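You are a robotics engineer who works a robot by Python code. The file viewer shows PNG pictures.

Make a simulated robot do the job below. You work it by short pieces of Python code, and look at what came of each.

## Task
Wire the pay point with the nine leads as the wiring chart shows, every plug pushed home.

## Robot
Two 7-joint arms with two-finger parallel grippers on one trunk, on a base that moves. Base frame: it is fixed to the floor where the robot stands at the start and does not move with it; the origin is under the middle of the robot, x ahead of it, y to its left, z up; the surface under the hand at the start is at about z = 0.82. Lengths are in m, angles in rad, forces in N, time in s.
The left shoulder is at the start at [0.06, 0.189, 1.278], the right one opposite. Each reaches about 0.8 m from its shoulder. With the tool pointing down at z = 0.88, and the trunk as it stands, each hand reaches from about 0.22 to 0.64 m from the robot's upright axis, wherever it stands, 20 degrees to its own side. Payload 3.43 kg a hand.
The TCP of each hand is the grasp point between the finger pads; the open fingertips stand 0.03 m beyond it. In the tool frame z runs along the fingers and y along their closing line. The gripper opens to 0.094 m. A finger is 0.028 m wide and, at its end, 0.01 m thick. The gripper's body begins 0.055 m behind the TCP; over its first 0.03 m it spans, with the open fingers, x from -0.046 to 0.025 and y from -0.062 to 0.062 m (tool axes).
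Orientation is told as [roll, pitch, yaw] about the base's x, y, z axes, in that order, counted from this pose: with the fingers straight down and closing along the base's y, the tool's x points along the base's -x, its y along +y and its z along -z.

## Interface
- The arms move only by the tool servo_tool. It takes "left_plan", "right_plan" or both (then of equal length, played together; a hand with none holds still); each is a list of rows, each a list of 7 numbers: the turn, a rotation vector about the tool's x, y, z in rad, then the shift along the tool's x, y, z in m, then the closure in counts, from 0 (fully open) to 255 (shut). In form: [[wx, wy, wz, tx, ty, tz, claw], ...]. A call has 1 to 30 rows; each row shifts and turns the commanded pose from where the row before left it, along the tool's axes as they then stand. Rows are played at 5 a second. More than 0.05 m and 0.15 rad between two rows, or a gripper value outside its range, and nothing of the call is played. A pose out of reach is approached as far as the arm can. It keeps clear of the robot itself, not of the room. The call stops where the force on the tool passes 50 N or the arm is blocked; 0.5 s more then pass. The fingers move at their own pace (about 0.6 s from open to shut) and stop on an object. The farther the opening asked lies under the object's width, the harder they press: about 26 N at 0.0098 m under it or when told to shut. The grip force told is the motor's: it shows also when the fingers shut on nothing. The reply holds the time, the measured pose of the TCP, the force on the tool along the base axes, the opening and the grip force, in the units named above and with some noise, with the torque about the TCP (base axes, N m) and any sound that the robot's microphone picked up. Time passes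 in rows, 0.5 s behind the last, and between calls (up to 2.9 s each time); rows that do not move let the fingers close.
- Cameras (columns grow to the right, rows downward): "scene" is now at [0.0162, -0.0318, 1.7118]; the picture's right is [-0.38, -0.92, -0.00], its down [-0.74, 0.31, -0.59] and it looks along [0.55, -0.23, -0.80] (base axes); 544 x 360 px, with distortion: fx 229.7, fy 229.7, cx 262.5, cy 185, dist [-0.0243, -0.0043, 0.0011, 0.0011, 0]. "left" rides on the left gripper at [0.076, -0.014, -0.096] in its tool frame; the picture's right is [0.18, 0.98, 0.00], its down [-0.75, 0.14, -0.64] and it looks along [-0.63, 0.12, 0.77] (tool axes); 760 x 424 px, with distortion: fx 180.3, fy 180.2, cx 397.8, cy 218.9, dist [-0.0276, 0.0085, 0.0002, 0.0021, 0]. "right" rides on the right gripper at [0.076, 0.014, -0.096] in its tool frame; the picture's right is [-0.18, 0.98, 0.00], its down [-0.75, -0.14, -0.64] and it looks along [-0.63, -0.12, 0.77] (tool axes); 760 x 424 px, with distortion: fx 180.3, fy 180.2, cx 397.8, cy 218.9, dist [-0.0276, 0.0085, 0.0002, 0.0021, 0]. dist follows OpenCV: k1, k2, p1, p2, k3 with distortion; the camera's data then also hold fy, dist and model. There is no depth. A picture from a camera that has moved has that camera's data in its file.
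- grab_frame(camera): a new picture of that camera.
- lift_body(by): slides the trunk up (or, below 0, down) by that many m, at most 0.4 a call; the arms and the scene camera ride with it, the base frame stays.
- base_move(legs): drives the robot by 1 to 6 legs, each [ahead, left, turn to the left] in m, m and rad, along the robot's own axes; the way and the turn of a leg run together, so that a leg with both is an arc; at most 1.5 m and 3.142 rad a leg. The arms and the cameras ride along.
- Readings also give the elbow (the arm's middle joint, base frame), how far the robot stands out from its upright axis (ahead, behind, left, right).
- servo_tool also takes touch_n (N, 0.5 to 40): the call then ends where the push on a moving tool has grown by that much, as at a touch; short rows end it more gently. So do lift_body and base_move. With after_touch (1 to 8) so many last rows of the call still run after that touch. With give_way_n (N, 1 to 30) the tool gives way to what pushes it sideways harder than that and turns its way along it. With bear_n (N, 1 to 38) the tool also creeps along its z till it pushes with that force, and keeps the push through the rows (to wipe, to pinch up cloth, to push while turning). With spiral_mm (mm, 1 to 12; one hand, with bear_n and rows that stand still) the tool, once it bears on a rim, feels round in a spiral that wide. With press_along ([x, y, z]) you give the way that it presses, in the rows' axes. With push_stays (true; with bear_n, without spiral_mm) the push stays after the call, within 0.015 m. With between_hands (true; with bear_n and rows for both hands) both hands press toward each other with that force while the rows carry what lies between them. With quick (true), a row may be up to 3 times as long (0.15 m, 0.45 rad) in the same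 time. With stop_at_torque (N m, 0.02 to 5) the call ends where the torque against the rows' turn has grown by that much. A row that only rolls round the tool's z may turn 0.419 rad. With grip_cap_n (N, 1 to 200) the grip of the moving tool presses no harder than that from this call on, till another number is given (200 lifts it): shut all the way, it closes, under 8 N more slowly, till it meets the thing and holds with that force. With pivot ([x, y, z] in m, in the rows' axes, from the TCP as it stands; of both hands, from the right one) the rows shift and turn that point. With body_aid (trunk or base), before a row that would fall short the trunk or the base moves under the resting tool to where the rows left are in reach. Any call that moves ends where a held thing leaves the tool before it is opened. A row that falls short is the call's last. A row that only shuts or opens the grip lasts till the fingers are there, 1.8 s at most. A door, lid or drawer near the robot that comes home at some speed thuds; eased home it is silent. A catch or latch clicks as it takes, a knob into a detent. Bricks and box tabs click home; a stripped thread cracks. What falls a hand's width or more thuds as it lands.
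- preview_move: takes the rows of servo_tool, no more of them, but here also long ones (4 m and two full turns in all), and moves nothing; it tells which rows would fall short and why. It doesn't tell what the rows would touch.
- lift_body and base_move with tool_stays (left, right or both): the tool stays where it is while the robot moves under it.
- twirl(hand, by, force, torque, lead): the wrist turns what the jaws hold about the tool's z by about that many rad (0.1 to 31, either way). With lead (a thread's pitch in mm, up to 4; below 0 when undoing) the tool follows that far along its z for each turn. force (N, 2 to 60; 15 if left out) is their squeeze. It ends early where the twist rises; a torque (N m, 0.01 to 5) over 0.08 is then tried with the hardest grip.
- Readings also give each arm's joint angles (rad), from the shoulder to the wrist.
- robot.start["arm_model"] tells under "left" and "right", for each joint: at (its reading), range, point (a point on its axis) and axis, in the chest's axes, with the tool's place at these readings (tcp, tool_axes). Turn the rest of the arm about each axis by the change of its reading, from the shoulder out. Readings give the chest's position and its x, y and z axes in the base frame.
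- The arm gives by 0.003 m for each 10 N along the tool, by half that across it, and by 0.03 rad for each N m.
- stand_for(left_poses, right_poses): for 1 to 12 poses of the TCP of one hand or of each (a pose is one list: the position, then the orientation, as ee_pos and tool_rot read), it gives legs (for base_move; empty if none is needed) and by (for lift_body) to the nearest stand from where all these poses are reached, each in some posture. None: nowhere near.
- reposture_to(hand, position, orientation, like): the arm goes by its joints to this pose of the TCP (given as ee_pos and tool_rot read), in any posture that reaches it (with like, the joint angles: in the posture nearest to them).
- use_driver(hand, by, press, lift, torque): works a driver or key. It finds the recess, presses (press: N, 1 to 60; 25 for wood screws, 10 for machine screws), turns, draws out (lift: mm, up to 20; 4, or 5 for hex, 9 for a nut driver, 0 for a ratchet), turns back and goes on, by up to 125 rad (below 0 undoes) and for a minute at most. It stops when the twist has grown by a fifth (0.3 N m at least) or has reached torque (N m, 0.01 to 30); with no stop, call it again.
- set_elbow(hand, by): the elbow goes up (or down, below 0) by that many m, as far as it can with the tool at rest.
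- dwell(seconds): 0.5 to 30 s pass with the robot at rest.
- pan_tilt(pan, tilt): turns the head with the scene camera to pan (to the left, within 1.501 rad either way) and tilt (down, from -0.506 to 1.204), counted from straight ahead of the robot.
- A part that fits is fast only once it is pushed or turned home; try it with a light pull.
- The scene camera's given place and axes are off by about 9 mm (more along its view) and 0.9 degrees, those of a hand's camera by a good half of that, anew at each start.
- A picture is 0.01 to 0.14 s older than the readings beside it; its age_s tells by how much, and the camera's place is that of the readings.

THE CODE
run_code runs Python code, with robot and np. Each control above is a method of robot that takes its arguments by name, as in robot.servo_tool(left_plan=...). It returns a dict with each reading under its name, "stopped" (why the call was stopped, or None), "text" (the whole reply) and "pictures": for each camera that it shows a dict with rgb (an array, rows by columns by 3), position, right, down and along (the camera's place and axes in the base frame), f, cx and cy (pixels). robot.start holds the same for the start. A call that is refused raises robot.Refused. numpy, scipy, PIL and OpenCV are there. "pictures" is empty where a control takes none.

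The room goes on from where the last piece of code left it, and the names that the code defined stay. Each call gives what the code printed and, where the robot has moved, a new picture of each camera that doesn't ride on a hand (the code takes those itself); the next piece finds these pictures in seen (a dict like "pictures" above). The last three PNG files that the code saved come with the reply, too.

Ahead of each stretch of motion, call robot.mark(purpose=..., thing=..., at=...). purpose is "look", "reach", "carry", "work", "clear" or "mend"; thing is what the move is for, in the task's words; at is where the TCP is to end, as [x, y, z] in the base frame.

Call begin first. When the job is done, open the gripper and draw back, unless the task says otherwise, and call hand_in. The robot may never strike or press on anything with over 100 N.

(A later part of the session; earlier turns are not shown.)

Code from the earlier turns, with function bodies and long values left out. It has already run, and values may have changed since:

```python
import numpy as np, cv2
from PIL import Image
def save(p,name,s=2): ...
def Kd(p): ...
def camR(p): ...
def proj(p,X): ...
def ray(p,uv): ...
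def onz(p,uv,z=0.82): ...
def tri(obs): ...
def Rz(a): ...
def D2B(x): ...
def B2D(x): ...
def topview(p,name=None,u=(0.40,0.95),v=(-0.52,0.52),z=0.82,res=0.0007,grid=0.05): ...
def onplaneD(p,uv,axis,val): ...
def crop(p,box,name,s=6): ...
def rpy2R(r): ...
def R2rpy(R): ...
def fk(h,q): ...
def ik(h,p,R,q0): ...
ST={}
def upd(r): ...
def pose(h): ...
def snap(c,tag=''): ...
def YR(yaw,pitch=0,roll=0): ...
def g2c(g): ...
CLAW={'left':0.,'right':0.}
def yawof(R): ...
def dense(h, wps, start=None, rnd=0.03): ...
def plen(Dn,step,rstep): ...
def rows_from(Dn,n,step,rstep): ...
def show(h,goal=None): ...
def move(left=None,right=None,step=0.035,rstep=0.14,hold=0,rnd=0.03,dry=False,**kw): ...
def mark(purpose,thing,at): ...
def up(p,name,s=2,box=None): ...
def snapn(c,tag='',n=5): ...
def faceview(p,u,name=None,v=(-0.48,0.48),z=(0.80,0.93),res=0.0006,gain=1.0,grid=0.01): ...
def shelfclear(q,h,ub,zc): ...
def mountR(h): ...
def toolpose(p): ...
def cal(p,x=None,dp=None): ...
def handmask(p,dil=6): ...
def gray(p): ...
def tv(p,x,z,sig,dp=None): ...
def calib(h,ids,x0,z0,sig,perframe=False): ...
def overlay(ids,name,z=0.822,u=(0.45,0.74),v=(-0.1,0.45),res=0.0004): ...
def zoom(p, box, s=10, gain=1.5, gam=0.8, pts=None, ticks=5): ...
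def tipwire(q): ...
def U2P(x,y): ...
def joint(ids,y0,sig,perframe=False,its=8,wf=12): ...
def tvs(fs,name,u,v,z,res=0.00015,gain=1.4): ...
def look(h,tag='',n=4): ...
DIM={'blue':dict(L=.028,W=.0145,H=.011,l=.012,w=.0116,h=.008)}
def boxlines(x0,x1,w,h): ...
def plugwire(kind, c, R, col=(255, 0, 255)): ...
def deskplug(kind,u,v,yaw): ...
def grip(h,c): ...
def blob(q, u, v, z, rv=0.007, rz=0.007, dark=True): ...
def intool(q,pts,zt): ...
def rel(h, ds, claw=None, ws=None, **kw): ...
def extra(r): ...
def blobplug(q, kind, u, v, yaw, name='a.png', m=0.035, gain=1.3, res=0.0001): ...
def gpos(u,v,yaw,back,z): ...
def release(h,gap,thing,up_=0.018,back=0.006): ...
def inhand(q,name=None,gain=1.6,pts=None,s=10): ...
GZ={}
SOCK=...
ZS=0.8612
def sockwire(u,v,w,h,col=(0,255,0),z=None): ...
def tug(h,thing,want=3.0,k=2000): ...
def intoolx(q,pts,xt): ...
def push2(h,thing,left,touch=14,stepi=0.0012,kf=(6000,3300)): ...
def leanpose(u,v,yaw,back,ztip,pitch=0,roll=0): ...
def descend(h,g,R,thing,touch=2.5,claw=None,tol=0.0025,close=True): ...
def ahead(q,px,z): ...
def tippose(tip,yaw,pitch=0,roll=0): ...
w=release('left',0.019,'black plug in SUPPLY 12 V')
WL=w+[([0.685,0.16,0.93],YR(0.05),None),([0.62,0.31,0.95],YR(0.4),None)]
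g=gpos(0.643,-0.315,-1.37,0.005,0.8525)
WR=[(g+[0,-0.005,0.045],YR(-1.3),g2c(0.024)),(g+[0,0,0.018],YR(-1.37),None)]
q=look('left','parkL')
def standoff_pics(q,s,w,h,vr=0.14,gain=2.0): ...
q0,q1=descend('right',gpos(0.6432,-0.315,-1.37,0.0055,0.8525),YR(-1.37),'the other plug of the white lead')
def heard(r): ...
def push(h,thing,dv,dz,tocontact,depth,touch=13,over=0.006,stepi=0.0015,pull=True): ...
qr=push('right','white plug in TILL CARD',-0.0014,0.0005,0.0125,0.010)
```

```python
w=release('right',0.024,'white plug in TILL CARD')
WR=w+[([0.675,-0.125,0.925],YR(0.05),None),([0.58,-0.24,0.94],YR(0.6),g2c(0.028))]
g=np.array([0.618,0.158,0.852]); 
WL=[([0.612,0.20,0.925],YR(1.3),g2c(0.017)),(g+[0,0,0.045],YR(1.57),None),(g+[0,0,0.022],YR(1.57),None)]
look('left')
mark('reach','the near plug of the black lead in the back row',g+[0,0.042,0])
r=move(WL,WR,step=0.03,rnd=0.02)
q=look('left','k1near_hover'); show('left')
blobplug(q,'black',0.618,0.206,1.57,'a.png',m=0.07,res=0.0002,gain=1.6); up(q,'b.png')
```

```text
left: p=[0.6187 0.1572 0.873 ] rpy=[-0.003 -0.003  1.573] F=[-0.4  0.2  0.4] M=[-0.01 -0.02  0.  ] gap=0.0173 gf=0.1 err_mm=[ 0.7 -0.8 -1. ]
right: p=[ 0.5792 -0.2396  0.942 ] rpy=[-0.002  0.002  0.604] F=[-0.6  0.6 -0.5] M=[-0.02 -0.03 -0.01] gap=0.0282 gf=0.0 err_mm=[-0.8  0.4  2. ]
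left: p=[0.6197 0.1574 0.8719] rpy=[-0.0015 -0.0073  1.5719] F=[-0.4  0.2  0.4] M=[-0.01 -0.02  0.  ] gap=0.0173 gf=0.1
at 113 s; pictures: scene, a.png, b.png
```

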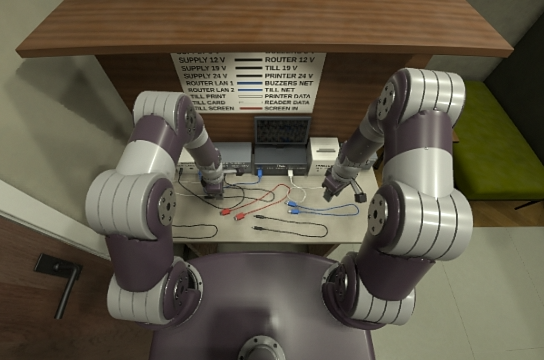

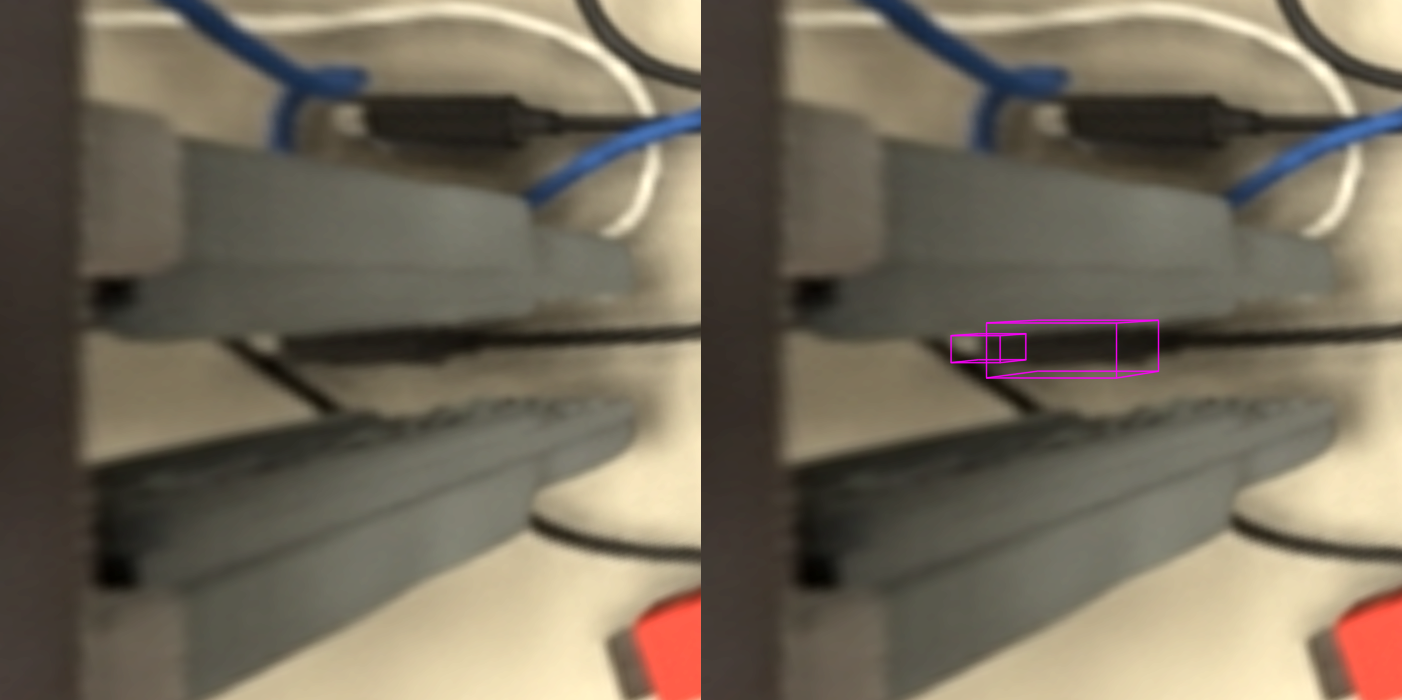

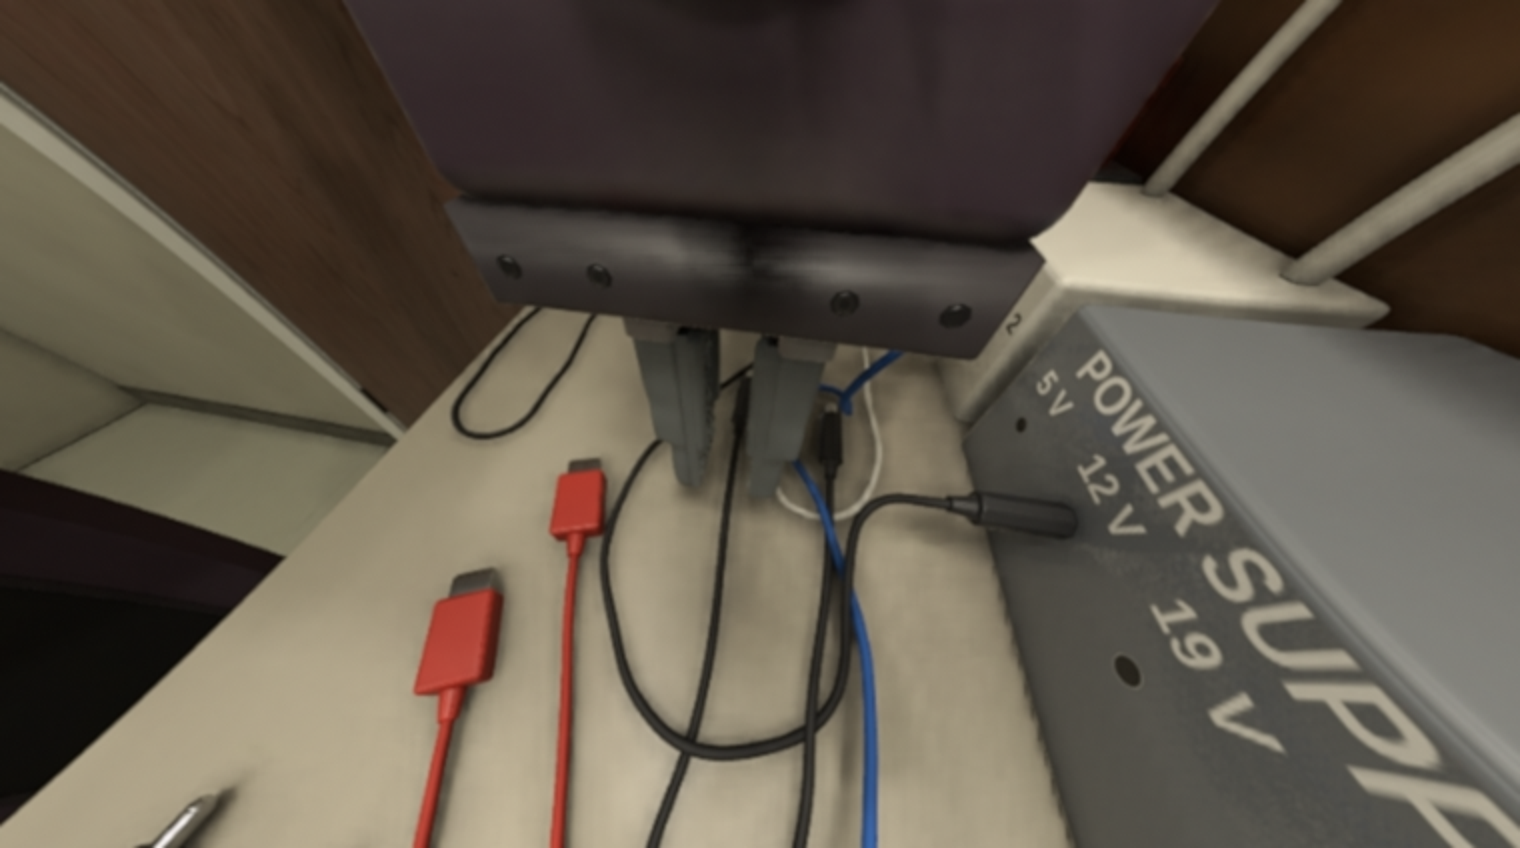

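```python
mark('reach','the near plug of the black lead in the back row',[0.620,0.2012,0.8518])
r=move([([0.6202,0.149,0.862],YR(1.57),None),([0.6202,0.149,0.8518],None,None),([0.620,0.2012,0.8518],None,None)],step=0.006,rnd=0.003,touch_n=3.5)
e1=pose('left')[0]; q0=look('left','k1near_down'); show('left')
Image.fromarray(zoom(q0,(310,170,450,280),s=8,gain=2.0,gam=1)).save('a.png')
```

```text
>> stopped in row 11 (left hand): the force on the tool changed by as much as was asked; the commanded pose now lies on the row's line, as far along as the tool got | stopped in row 11 (left hand): the force on the tool changed by as much as was asked; the commanded pose now lies on the row's line, as far along as the tool got
left: p=[0.6196 0.1742 0.8533] rpy=[-0.002  0.004  1.572] F=[-1.  -0.1  1.7] M=[0.03 0.   0.03] gap=0.0172 gf=0.0 err_mm=[ -0.4 -27.    1.5]
left: p=[0.6178 0.1741 0.8531] rpy=[-0.0009  0.0023  1.5717] F=[-1.  -0.1  1.7] M=[0.03 0.   0.03] gap=0.0172 gf=0.0
at 116 s; pictures: scene, a.png
```

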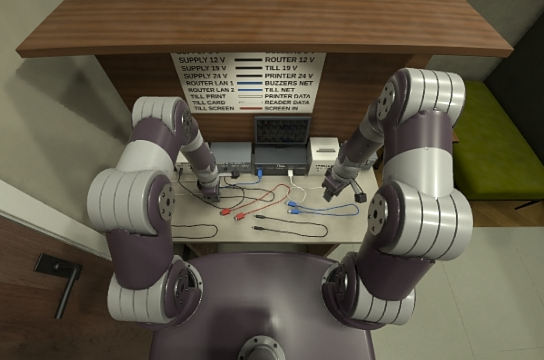

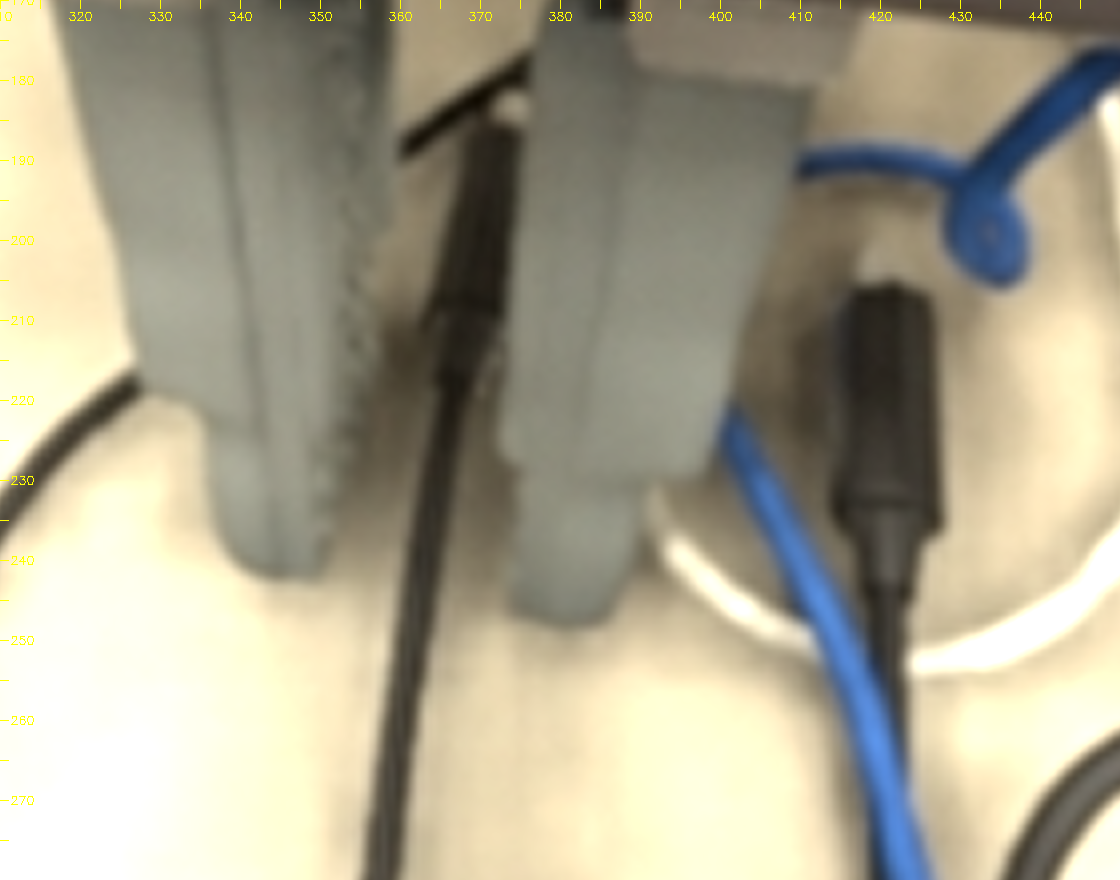

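```python
r=rel('left',[[0,0.002,0.003]]+[[0.0001,0.0064,0]]*4+[[0,0,-0.0008]]*2,touch_n=4)
e1=pose('left')[0]; q0=look('left','k1near_down2'); show('left')
Image.fromarray(zoom(q0,(310,170,450,280),s=8,gain=2.0,gam=1)).save('a.png')
```

```text
left: p=[0.6204 0.2022 0.8553] rpy=[-0.002  0.004  1.572] F=[ 0.4 -0.6  1.6] M=[ 0.02 -0.   -0.05] gap=0.0173 gf=0.1
left: p=[0.6198 0.2016 0.854 ] rpy=[-0.0013  0.0035  1.5714] F=[ 0.4 -0.6  1.6] M=[ 0.02 -0.   -0.05] gap=0.0173 gf=0.1
at 118 s; pictures: scene, a.png
```

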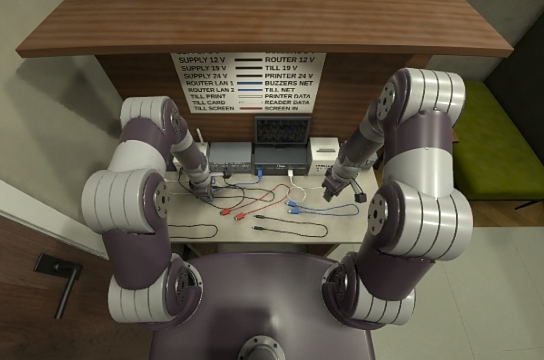

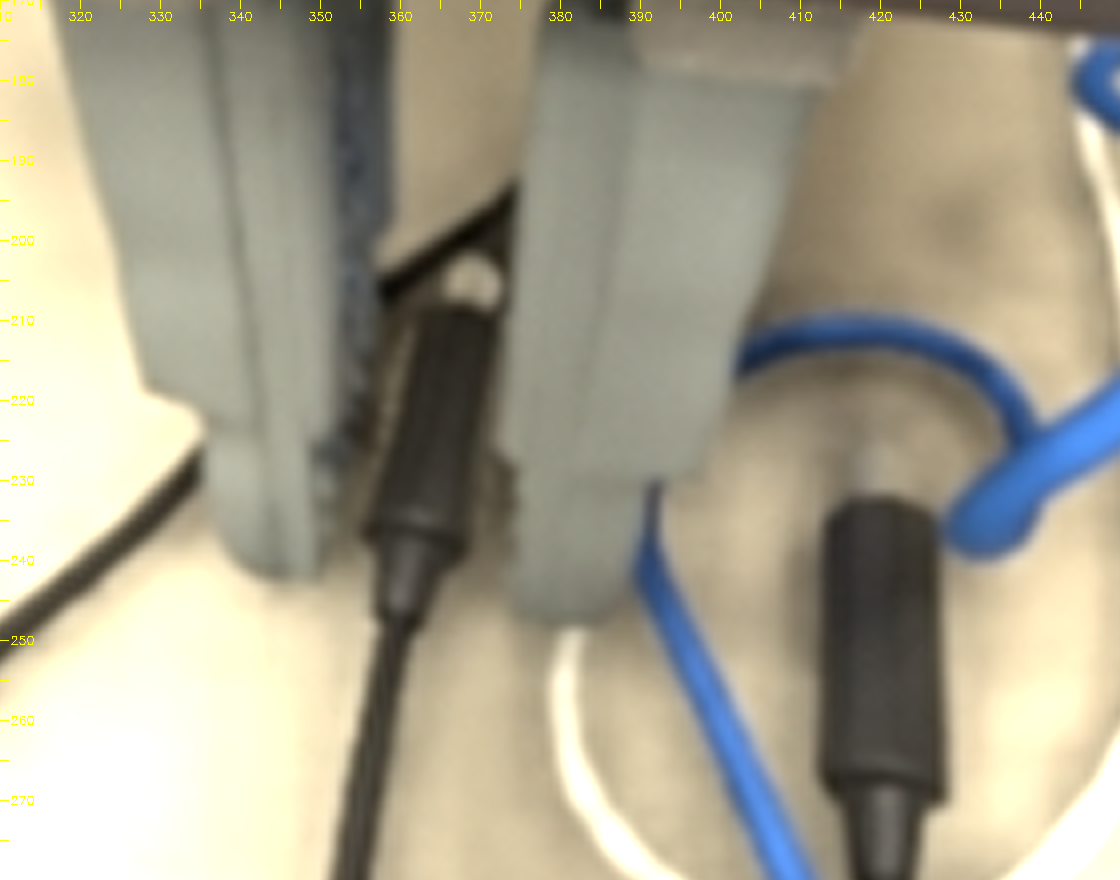

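```python
def closeon(h,thing,dz=0.0):
    e1=pose(h)[0]; c=CLAW[h]; R=pose(h)[1]
    rows=([[0,0,0,*map(float,R.T@np.array([0,0,dz])),c]] if dz else [])+[[0,0,0,0,0,0,255]]
    r=upd(robot.servo_tool(**{h+'_plan':rows})); CLAW[h]=255; extra(r); show(h)
    e2=pose(h)[0]; q1=look(h,thing+' grip'); show(h); GZ[h]=np.mean([e2[2],B2D(q1['T'])[2]]); print('GZ',GZ[h]); return q1
q1=closeon('left','k1near',-0.0007)
inhand(q1,'g.png',gain=2.2)
if 0.0098<ST['left_finger_gap']<0.0125:
    p,R=pose('left'); T=np.array([0.693,0.1032,GZ['left']+0.035])
    mark('carry','black lead to SUPPLY 19 V',T)
    r=move([(p+[0,-0.006,0.055],R,255),([0.635,0.13,0.915],YR(0.5),255),([0.668,0.1032,T[2]+0.002],YR(0),255),(T,YR(0),255)],step=0.025,rnd=0.02)
    q=look('left','s19_standoff'); show('left'); standoff_pics(q,'s19',0.006,0.006,gain=1.8)
    Image.fromarray(np.hstack([inhand(q1,gain=2.2),inhand(q,gain=2.0),inhand(q,gain=2.0,pts=sockwire(*SOCK['s19'],0.006,0.006))])).save('b.png')
    print(np.round(blob(q,0.7305,0.0632,0.861)[1:],4),np.round(blob(q,0.7305,0.1832,0.861)[1:],4))
```

```text
left: p=[0.6204 0.2021 0.8552] rpy=[0.    0.004 1.572] F=[-0.5  0.4  2.1] M=[ 0.01 -0.01 -0.01] gap=0.0108 gf=26.2
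left: p=[0.6199 0.2015 0.8539] rpy=[-0.0008  0.0029  1.5716] F=[-0.5  0.4  2.1] M=[ 0.01 -0.01 -0.01] gap=0.0108 gf=26.2
GZ 0.8545333317024459
left: p=[0.6923 0.103  0.8878] rpy=[-0.002  0.003 -0.005] F=[-0.   0.6 -0.8] M=[-0.    0.03  0.  ] gap=0.0108 gf=25.7 err_mm=[-0.7 -0.2 -1.7]
left: p=[0.6913 0.1029 0.8882] rpy=[ 0.0006  0.0031 -0.005 ] F=[-0.   0.6 -0.8] M=[-0.    0.03  0.  ] gap=0.0108 gf=25.7
[0.0622 0.8596] [0.184  0.8613]
at 122 s; pictures: scene, a.png, c.png, b.png
```

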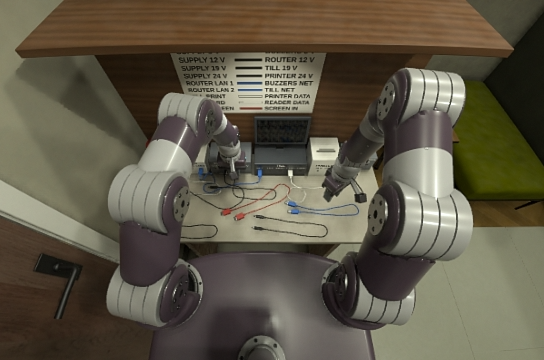

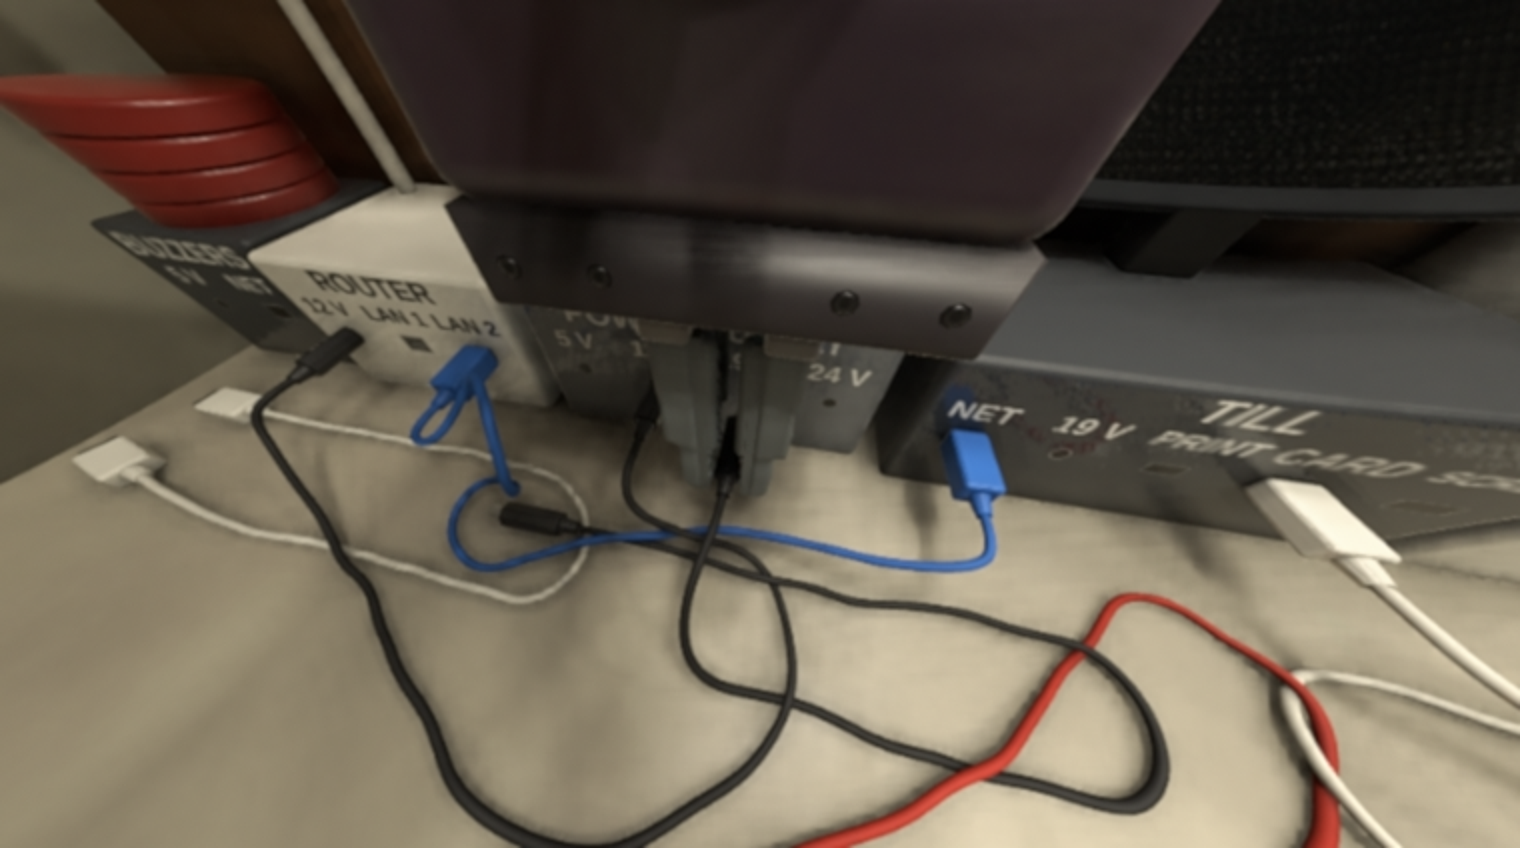

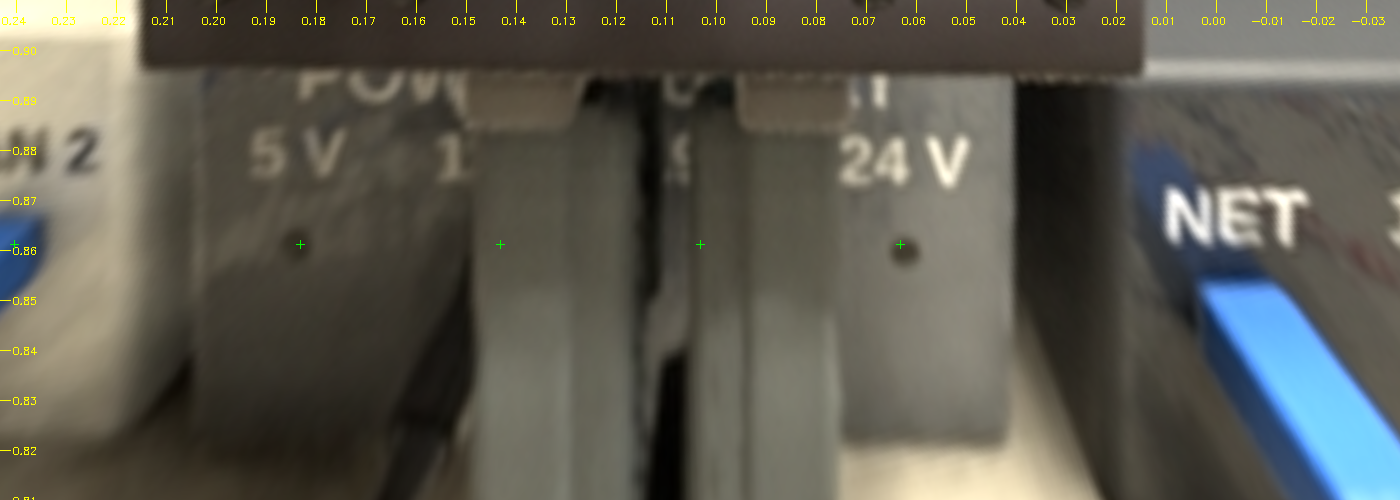

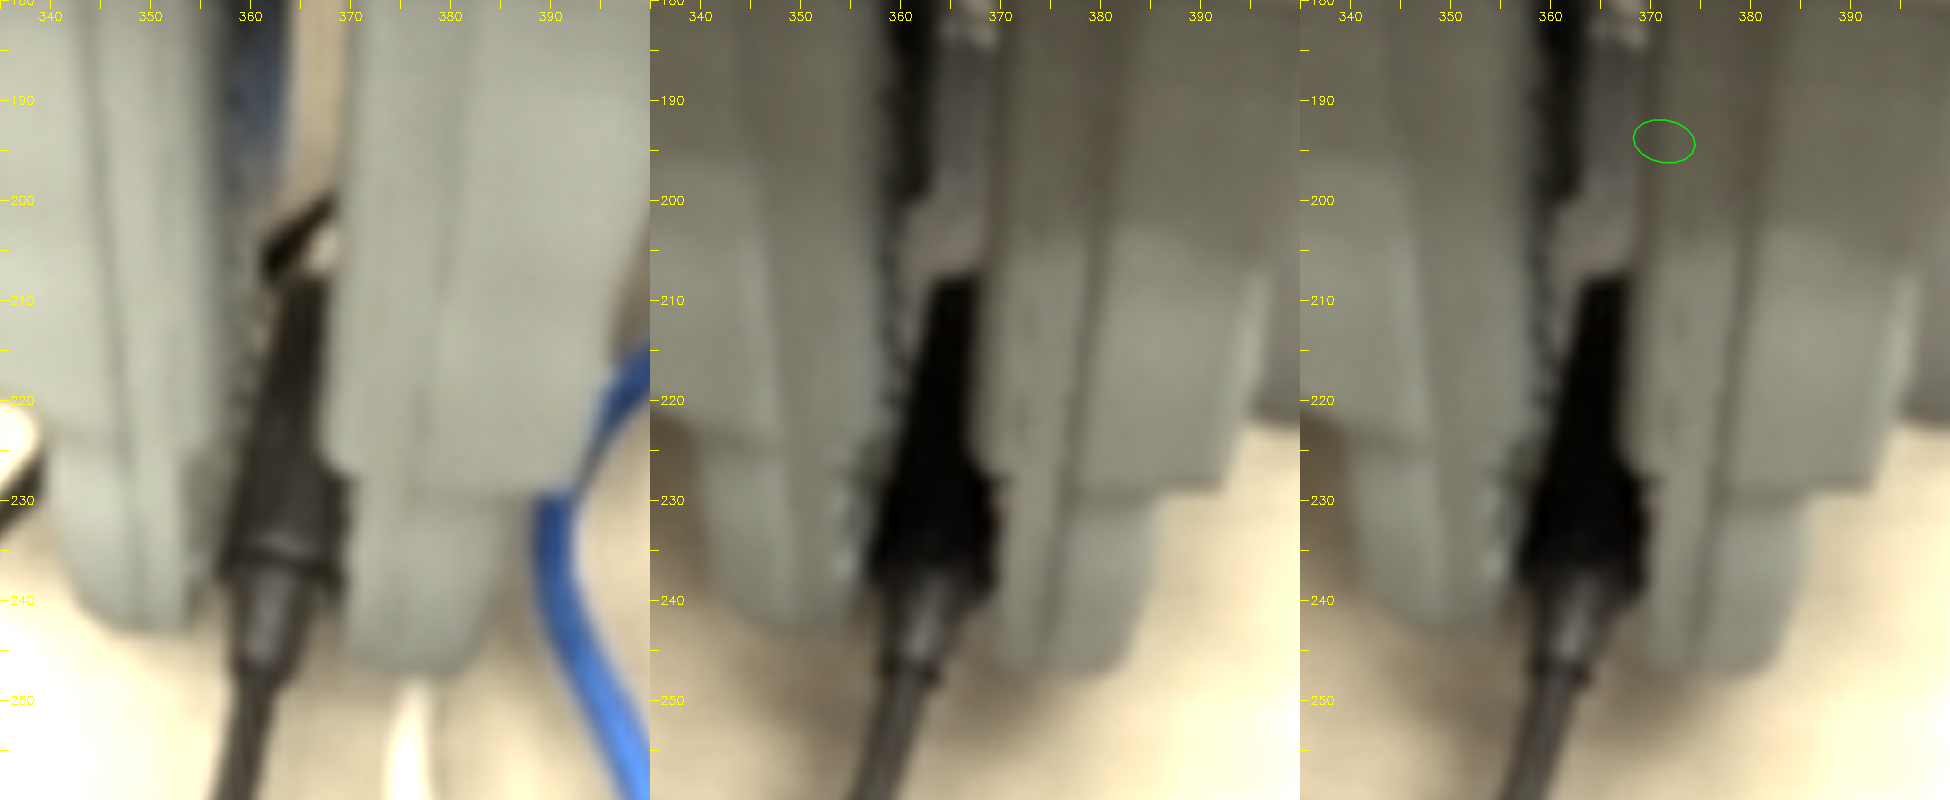

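```python
q=push('left','black plug in SUPPLY 19 V',0.0004,0.0021,0.0105,0.0105,touch=14)
topview(q,'a.png',u=(0.58,0.74),v=(0.06,0.30),z=0.826,res=0.0002,grid=0.01); up(q,'b.png')
```

```text
>> stopped in row 16 (left hand): the force on the tool changed by as much as was asked; the commanded pose now lies on the row's line, as far along as the tool got | heard: snap | stopped in row 16 (left hand): the force on the tool changed by as much as was asked; the commanded pose now lies on the row's line, as far along as the tool got
left: p=[0.7119 0.1041 0.8909] rpy=[ 0.001  0.017 -0.001] F=[-2.7  1.8  0.4] M=[-0.02  0.08 -0.02] gap=0.0108 gf=26.1
went [20.5  1.1  2.7] of 21.0
left: p=[0.7109 0.1042 0.8903] rpy=[ 0.002   0.017  -0.0024] F=[-2.7  1.8  0.4] M=[-0.02  0.08 -0.02] gap=0.0108 gf=26.1
left: p=[0.7113 0.1043 0.8905] rpy=[-0.006  0.001 -0.003] F=[ 2.3 -2.3 -3.9] M=[-0.02  0.03 -0.04] gap=0.0108 gf=26.0
left: p=[0.7111 0.1036 0.8905] rpy=[-0.0054 -0.0015 -0.0025] F=[ 2.3 -2.3 -3.9] M=[-0.02  0.03 -0.04] gap=0.0108 gf=26.0
at 127 s; pictures: scene, a.png, b.png
```

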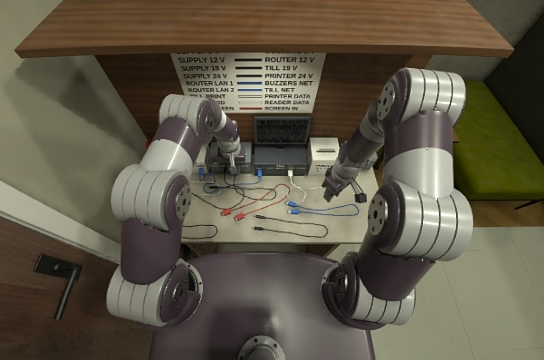

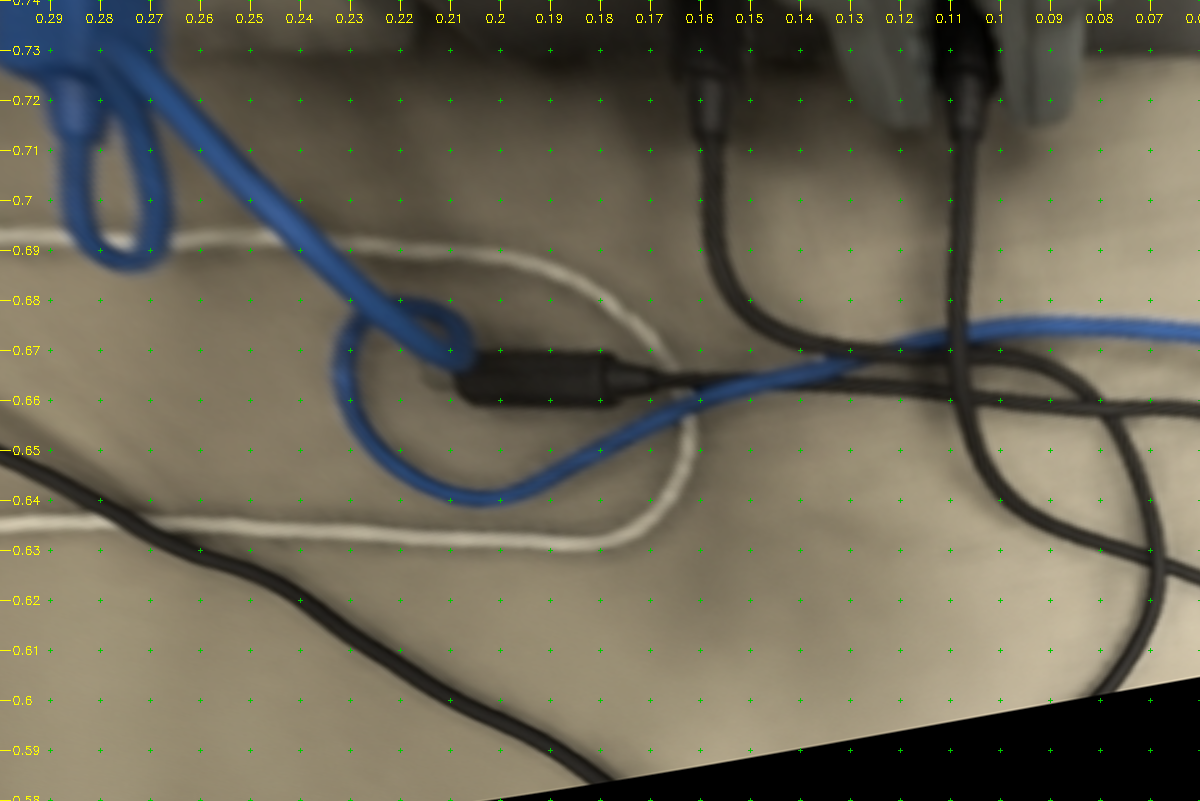

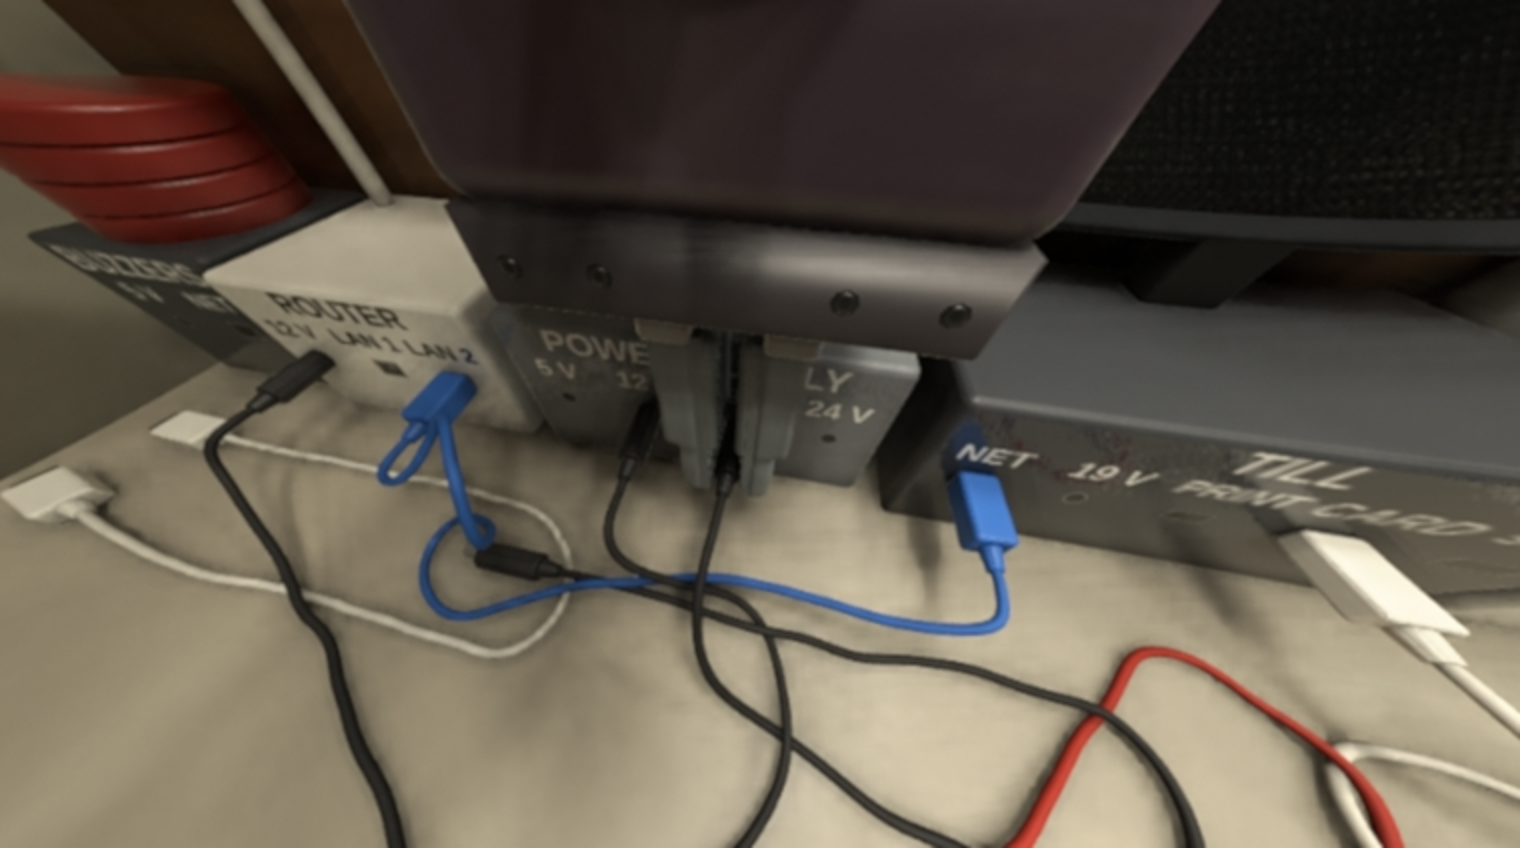

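```python
w=release('left',0.018,'black plug in SUPPLY 19 V')
mark('reach','the other plug of the black lead',[0.664,0.185,0.853])
r=move(w+[([0.685,0.125,0.925],YR(0.4),None),([0.663,0.17,0.925],YR(1.57),g2c(0.017)),([0.6635,0.172,0.893],YR(1.57),None)],step=0.03,rnd=0.015)
q2=look('left','k1far_hover'); show('left')
blobplug(q2,'black',0.664,0.190,1.57,'a.png',m=0.05,res=0.00014,gain=1.8); up(q2,'b.png')
```

```text
left: p=[0.6628 0.172  0.8932] rpy=[ 0.005 -0.002  1.569] F=[0.9 0.  0. ] M=[ 0.    0.02 -0.01] gap=0.0178 gf=0.0 err_mm=[-0.7 -0.   0.2]
left: p=[0.6631 0.1716 0.8945] rpy=[ 0.0051 -0.0041  1.5694] F=[0.9 0.  0. ] M=[ 0.    0.02 -0.01] gap=0.0178 gf=0.0
at 131 s; pictures: scene, a.png, b.png
```

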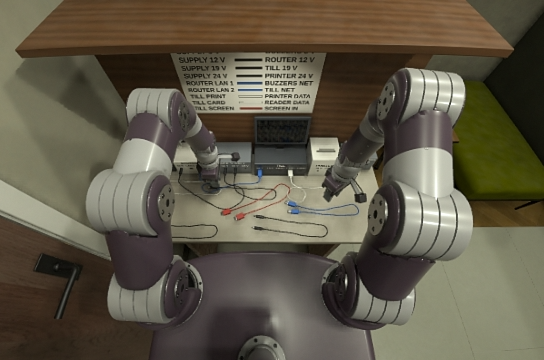

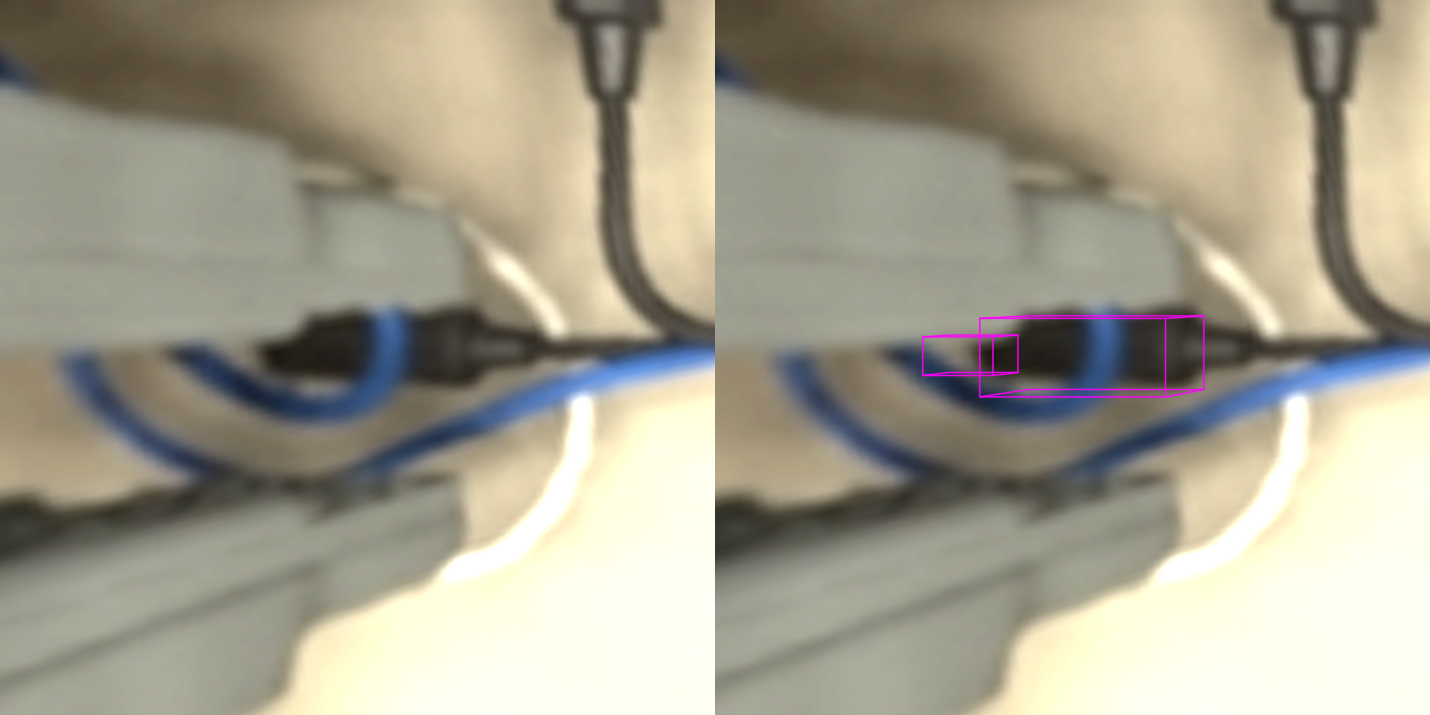

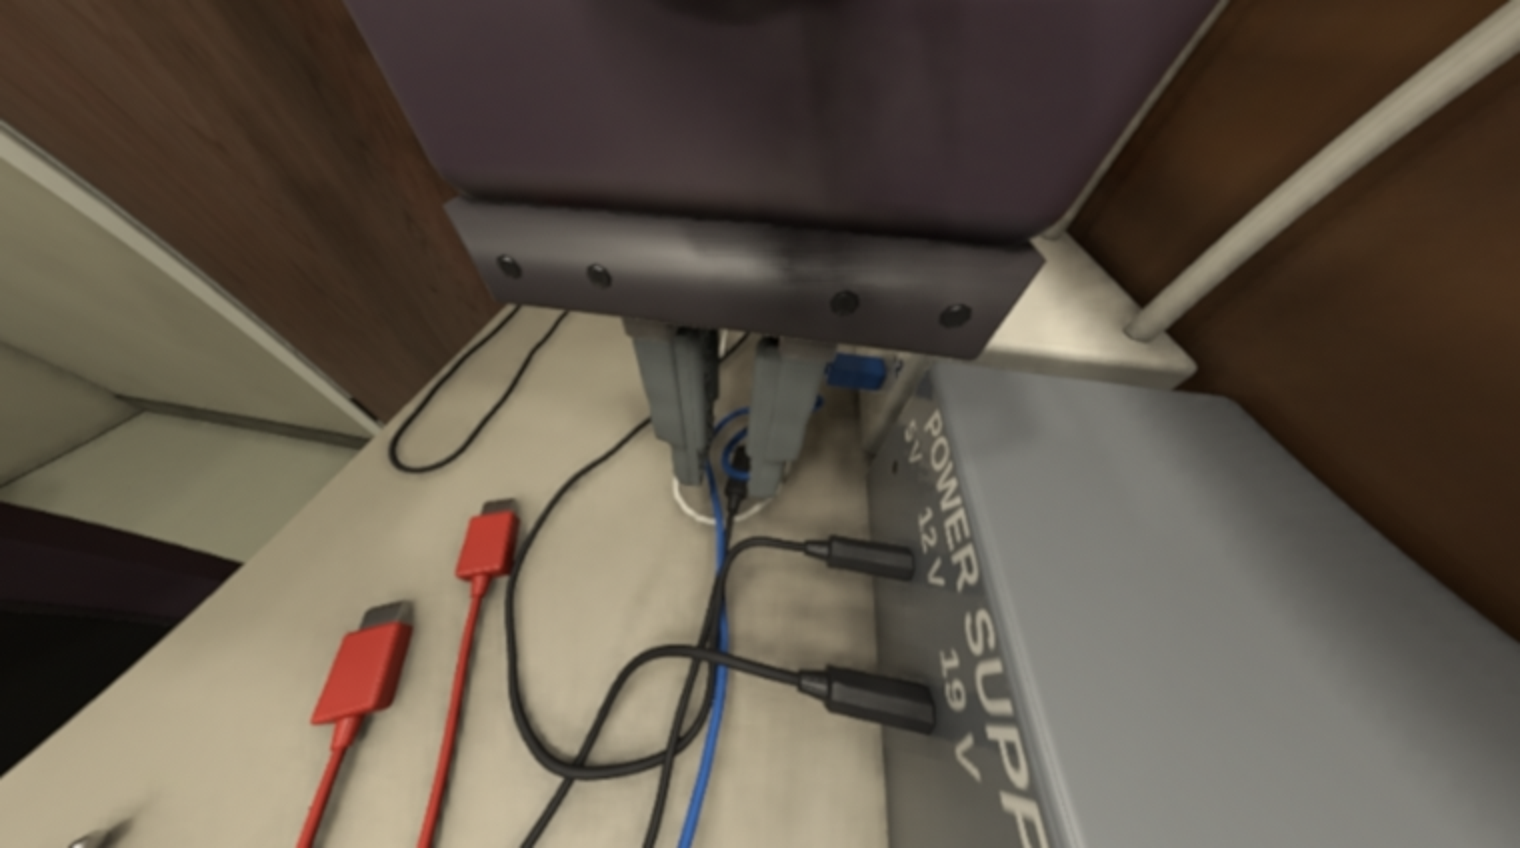

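```python
mark('mend','the other plug of the black lead, under the blue coil',[0.6648,0.184,0.867])
r=move([([0.655,0.174,0.908],YR(1.57),None),([0.628,0.184,0.90],None,None),([0.630,0.186,0.867],None,None),([0.6648,0.186,0.867],None,None)],step=0.013,rnd=0.008)
q2=look('left','k1far_hover2'); show('left')
blobplug(q2,'black',0.6648,0.190,1.57,'a.png',m=0.05,res=0.00014,gain=1.8); up(q2,'b.png')
Image.fromarray(zoom(q2,(310,170,450,280),s=8,gain=2.0,gam=1)).save('c.png')
```

```text
left: p=[0.6652 0.1868 0.8661] rpy=[-0.003 -0.002  1.568] F=[-0.5 -0.4  0.1] M=[-0.04  0.02  0.01] gap=0.0177 gf=0.1 err_mm=[ 0.4  0.8 -0.9]
left: p=[0.6649 0.1866 0.8672] rpy=[-0.0041 -0.0027  1.5681] F=[-0.5 -0.4  0.1] M=[-0.04  0.02  0.01] gap=0.0177 gf=0.1
at 134 s; pictures: scene, a.png, b.png, c.png
```

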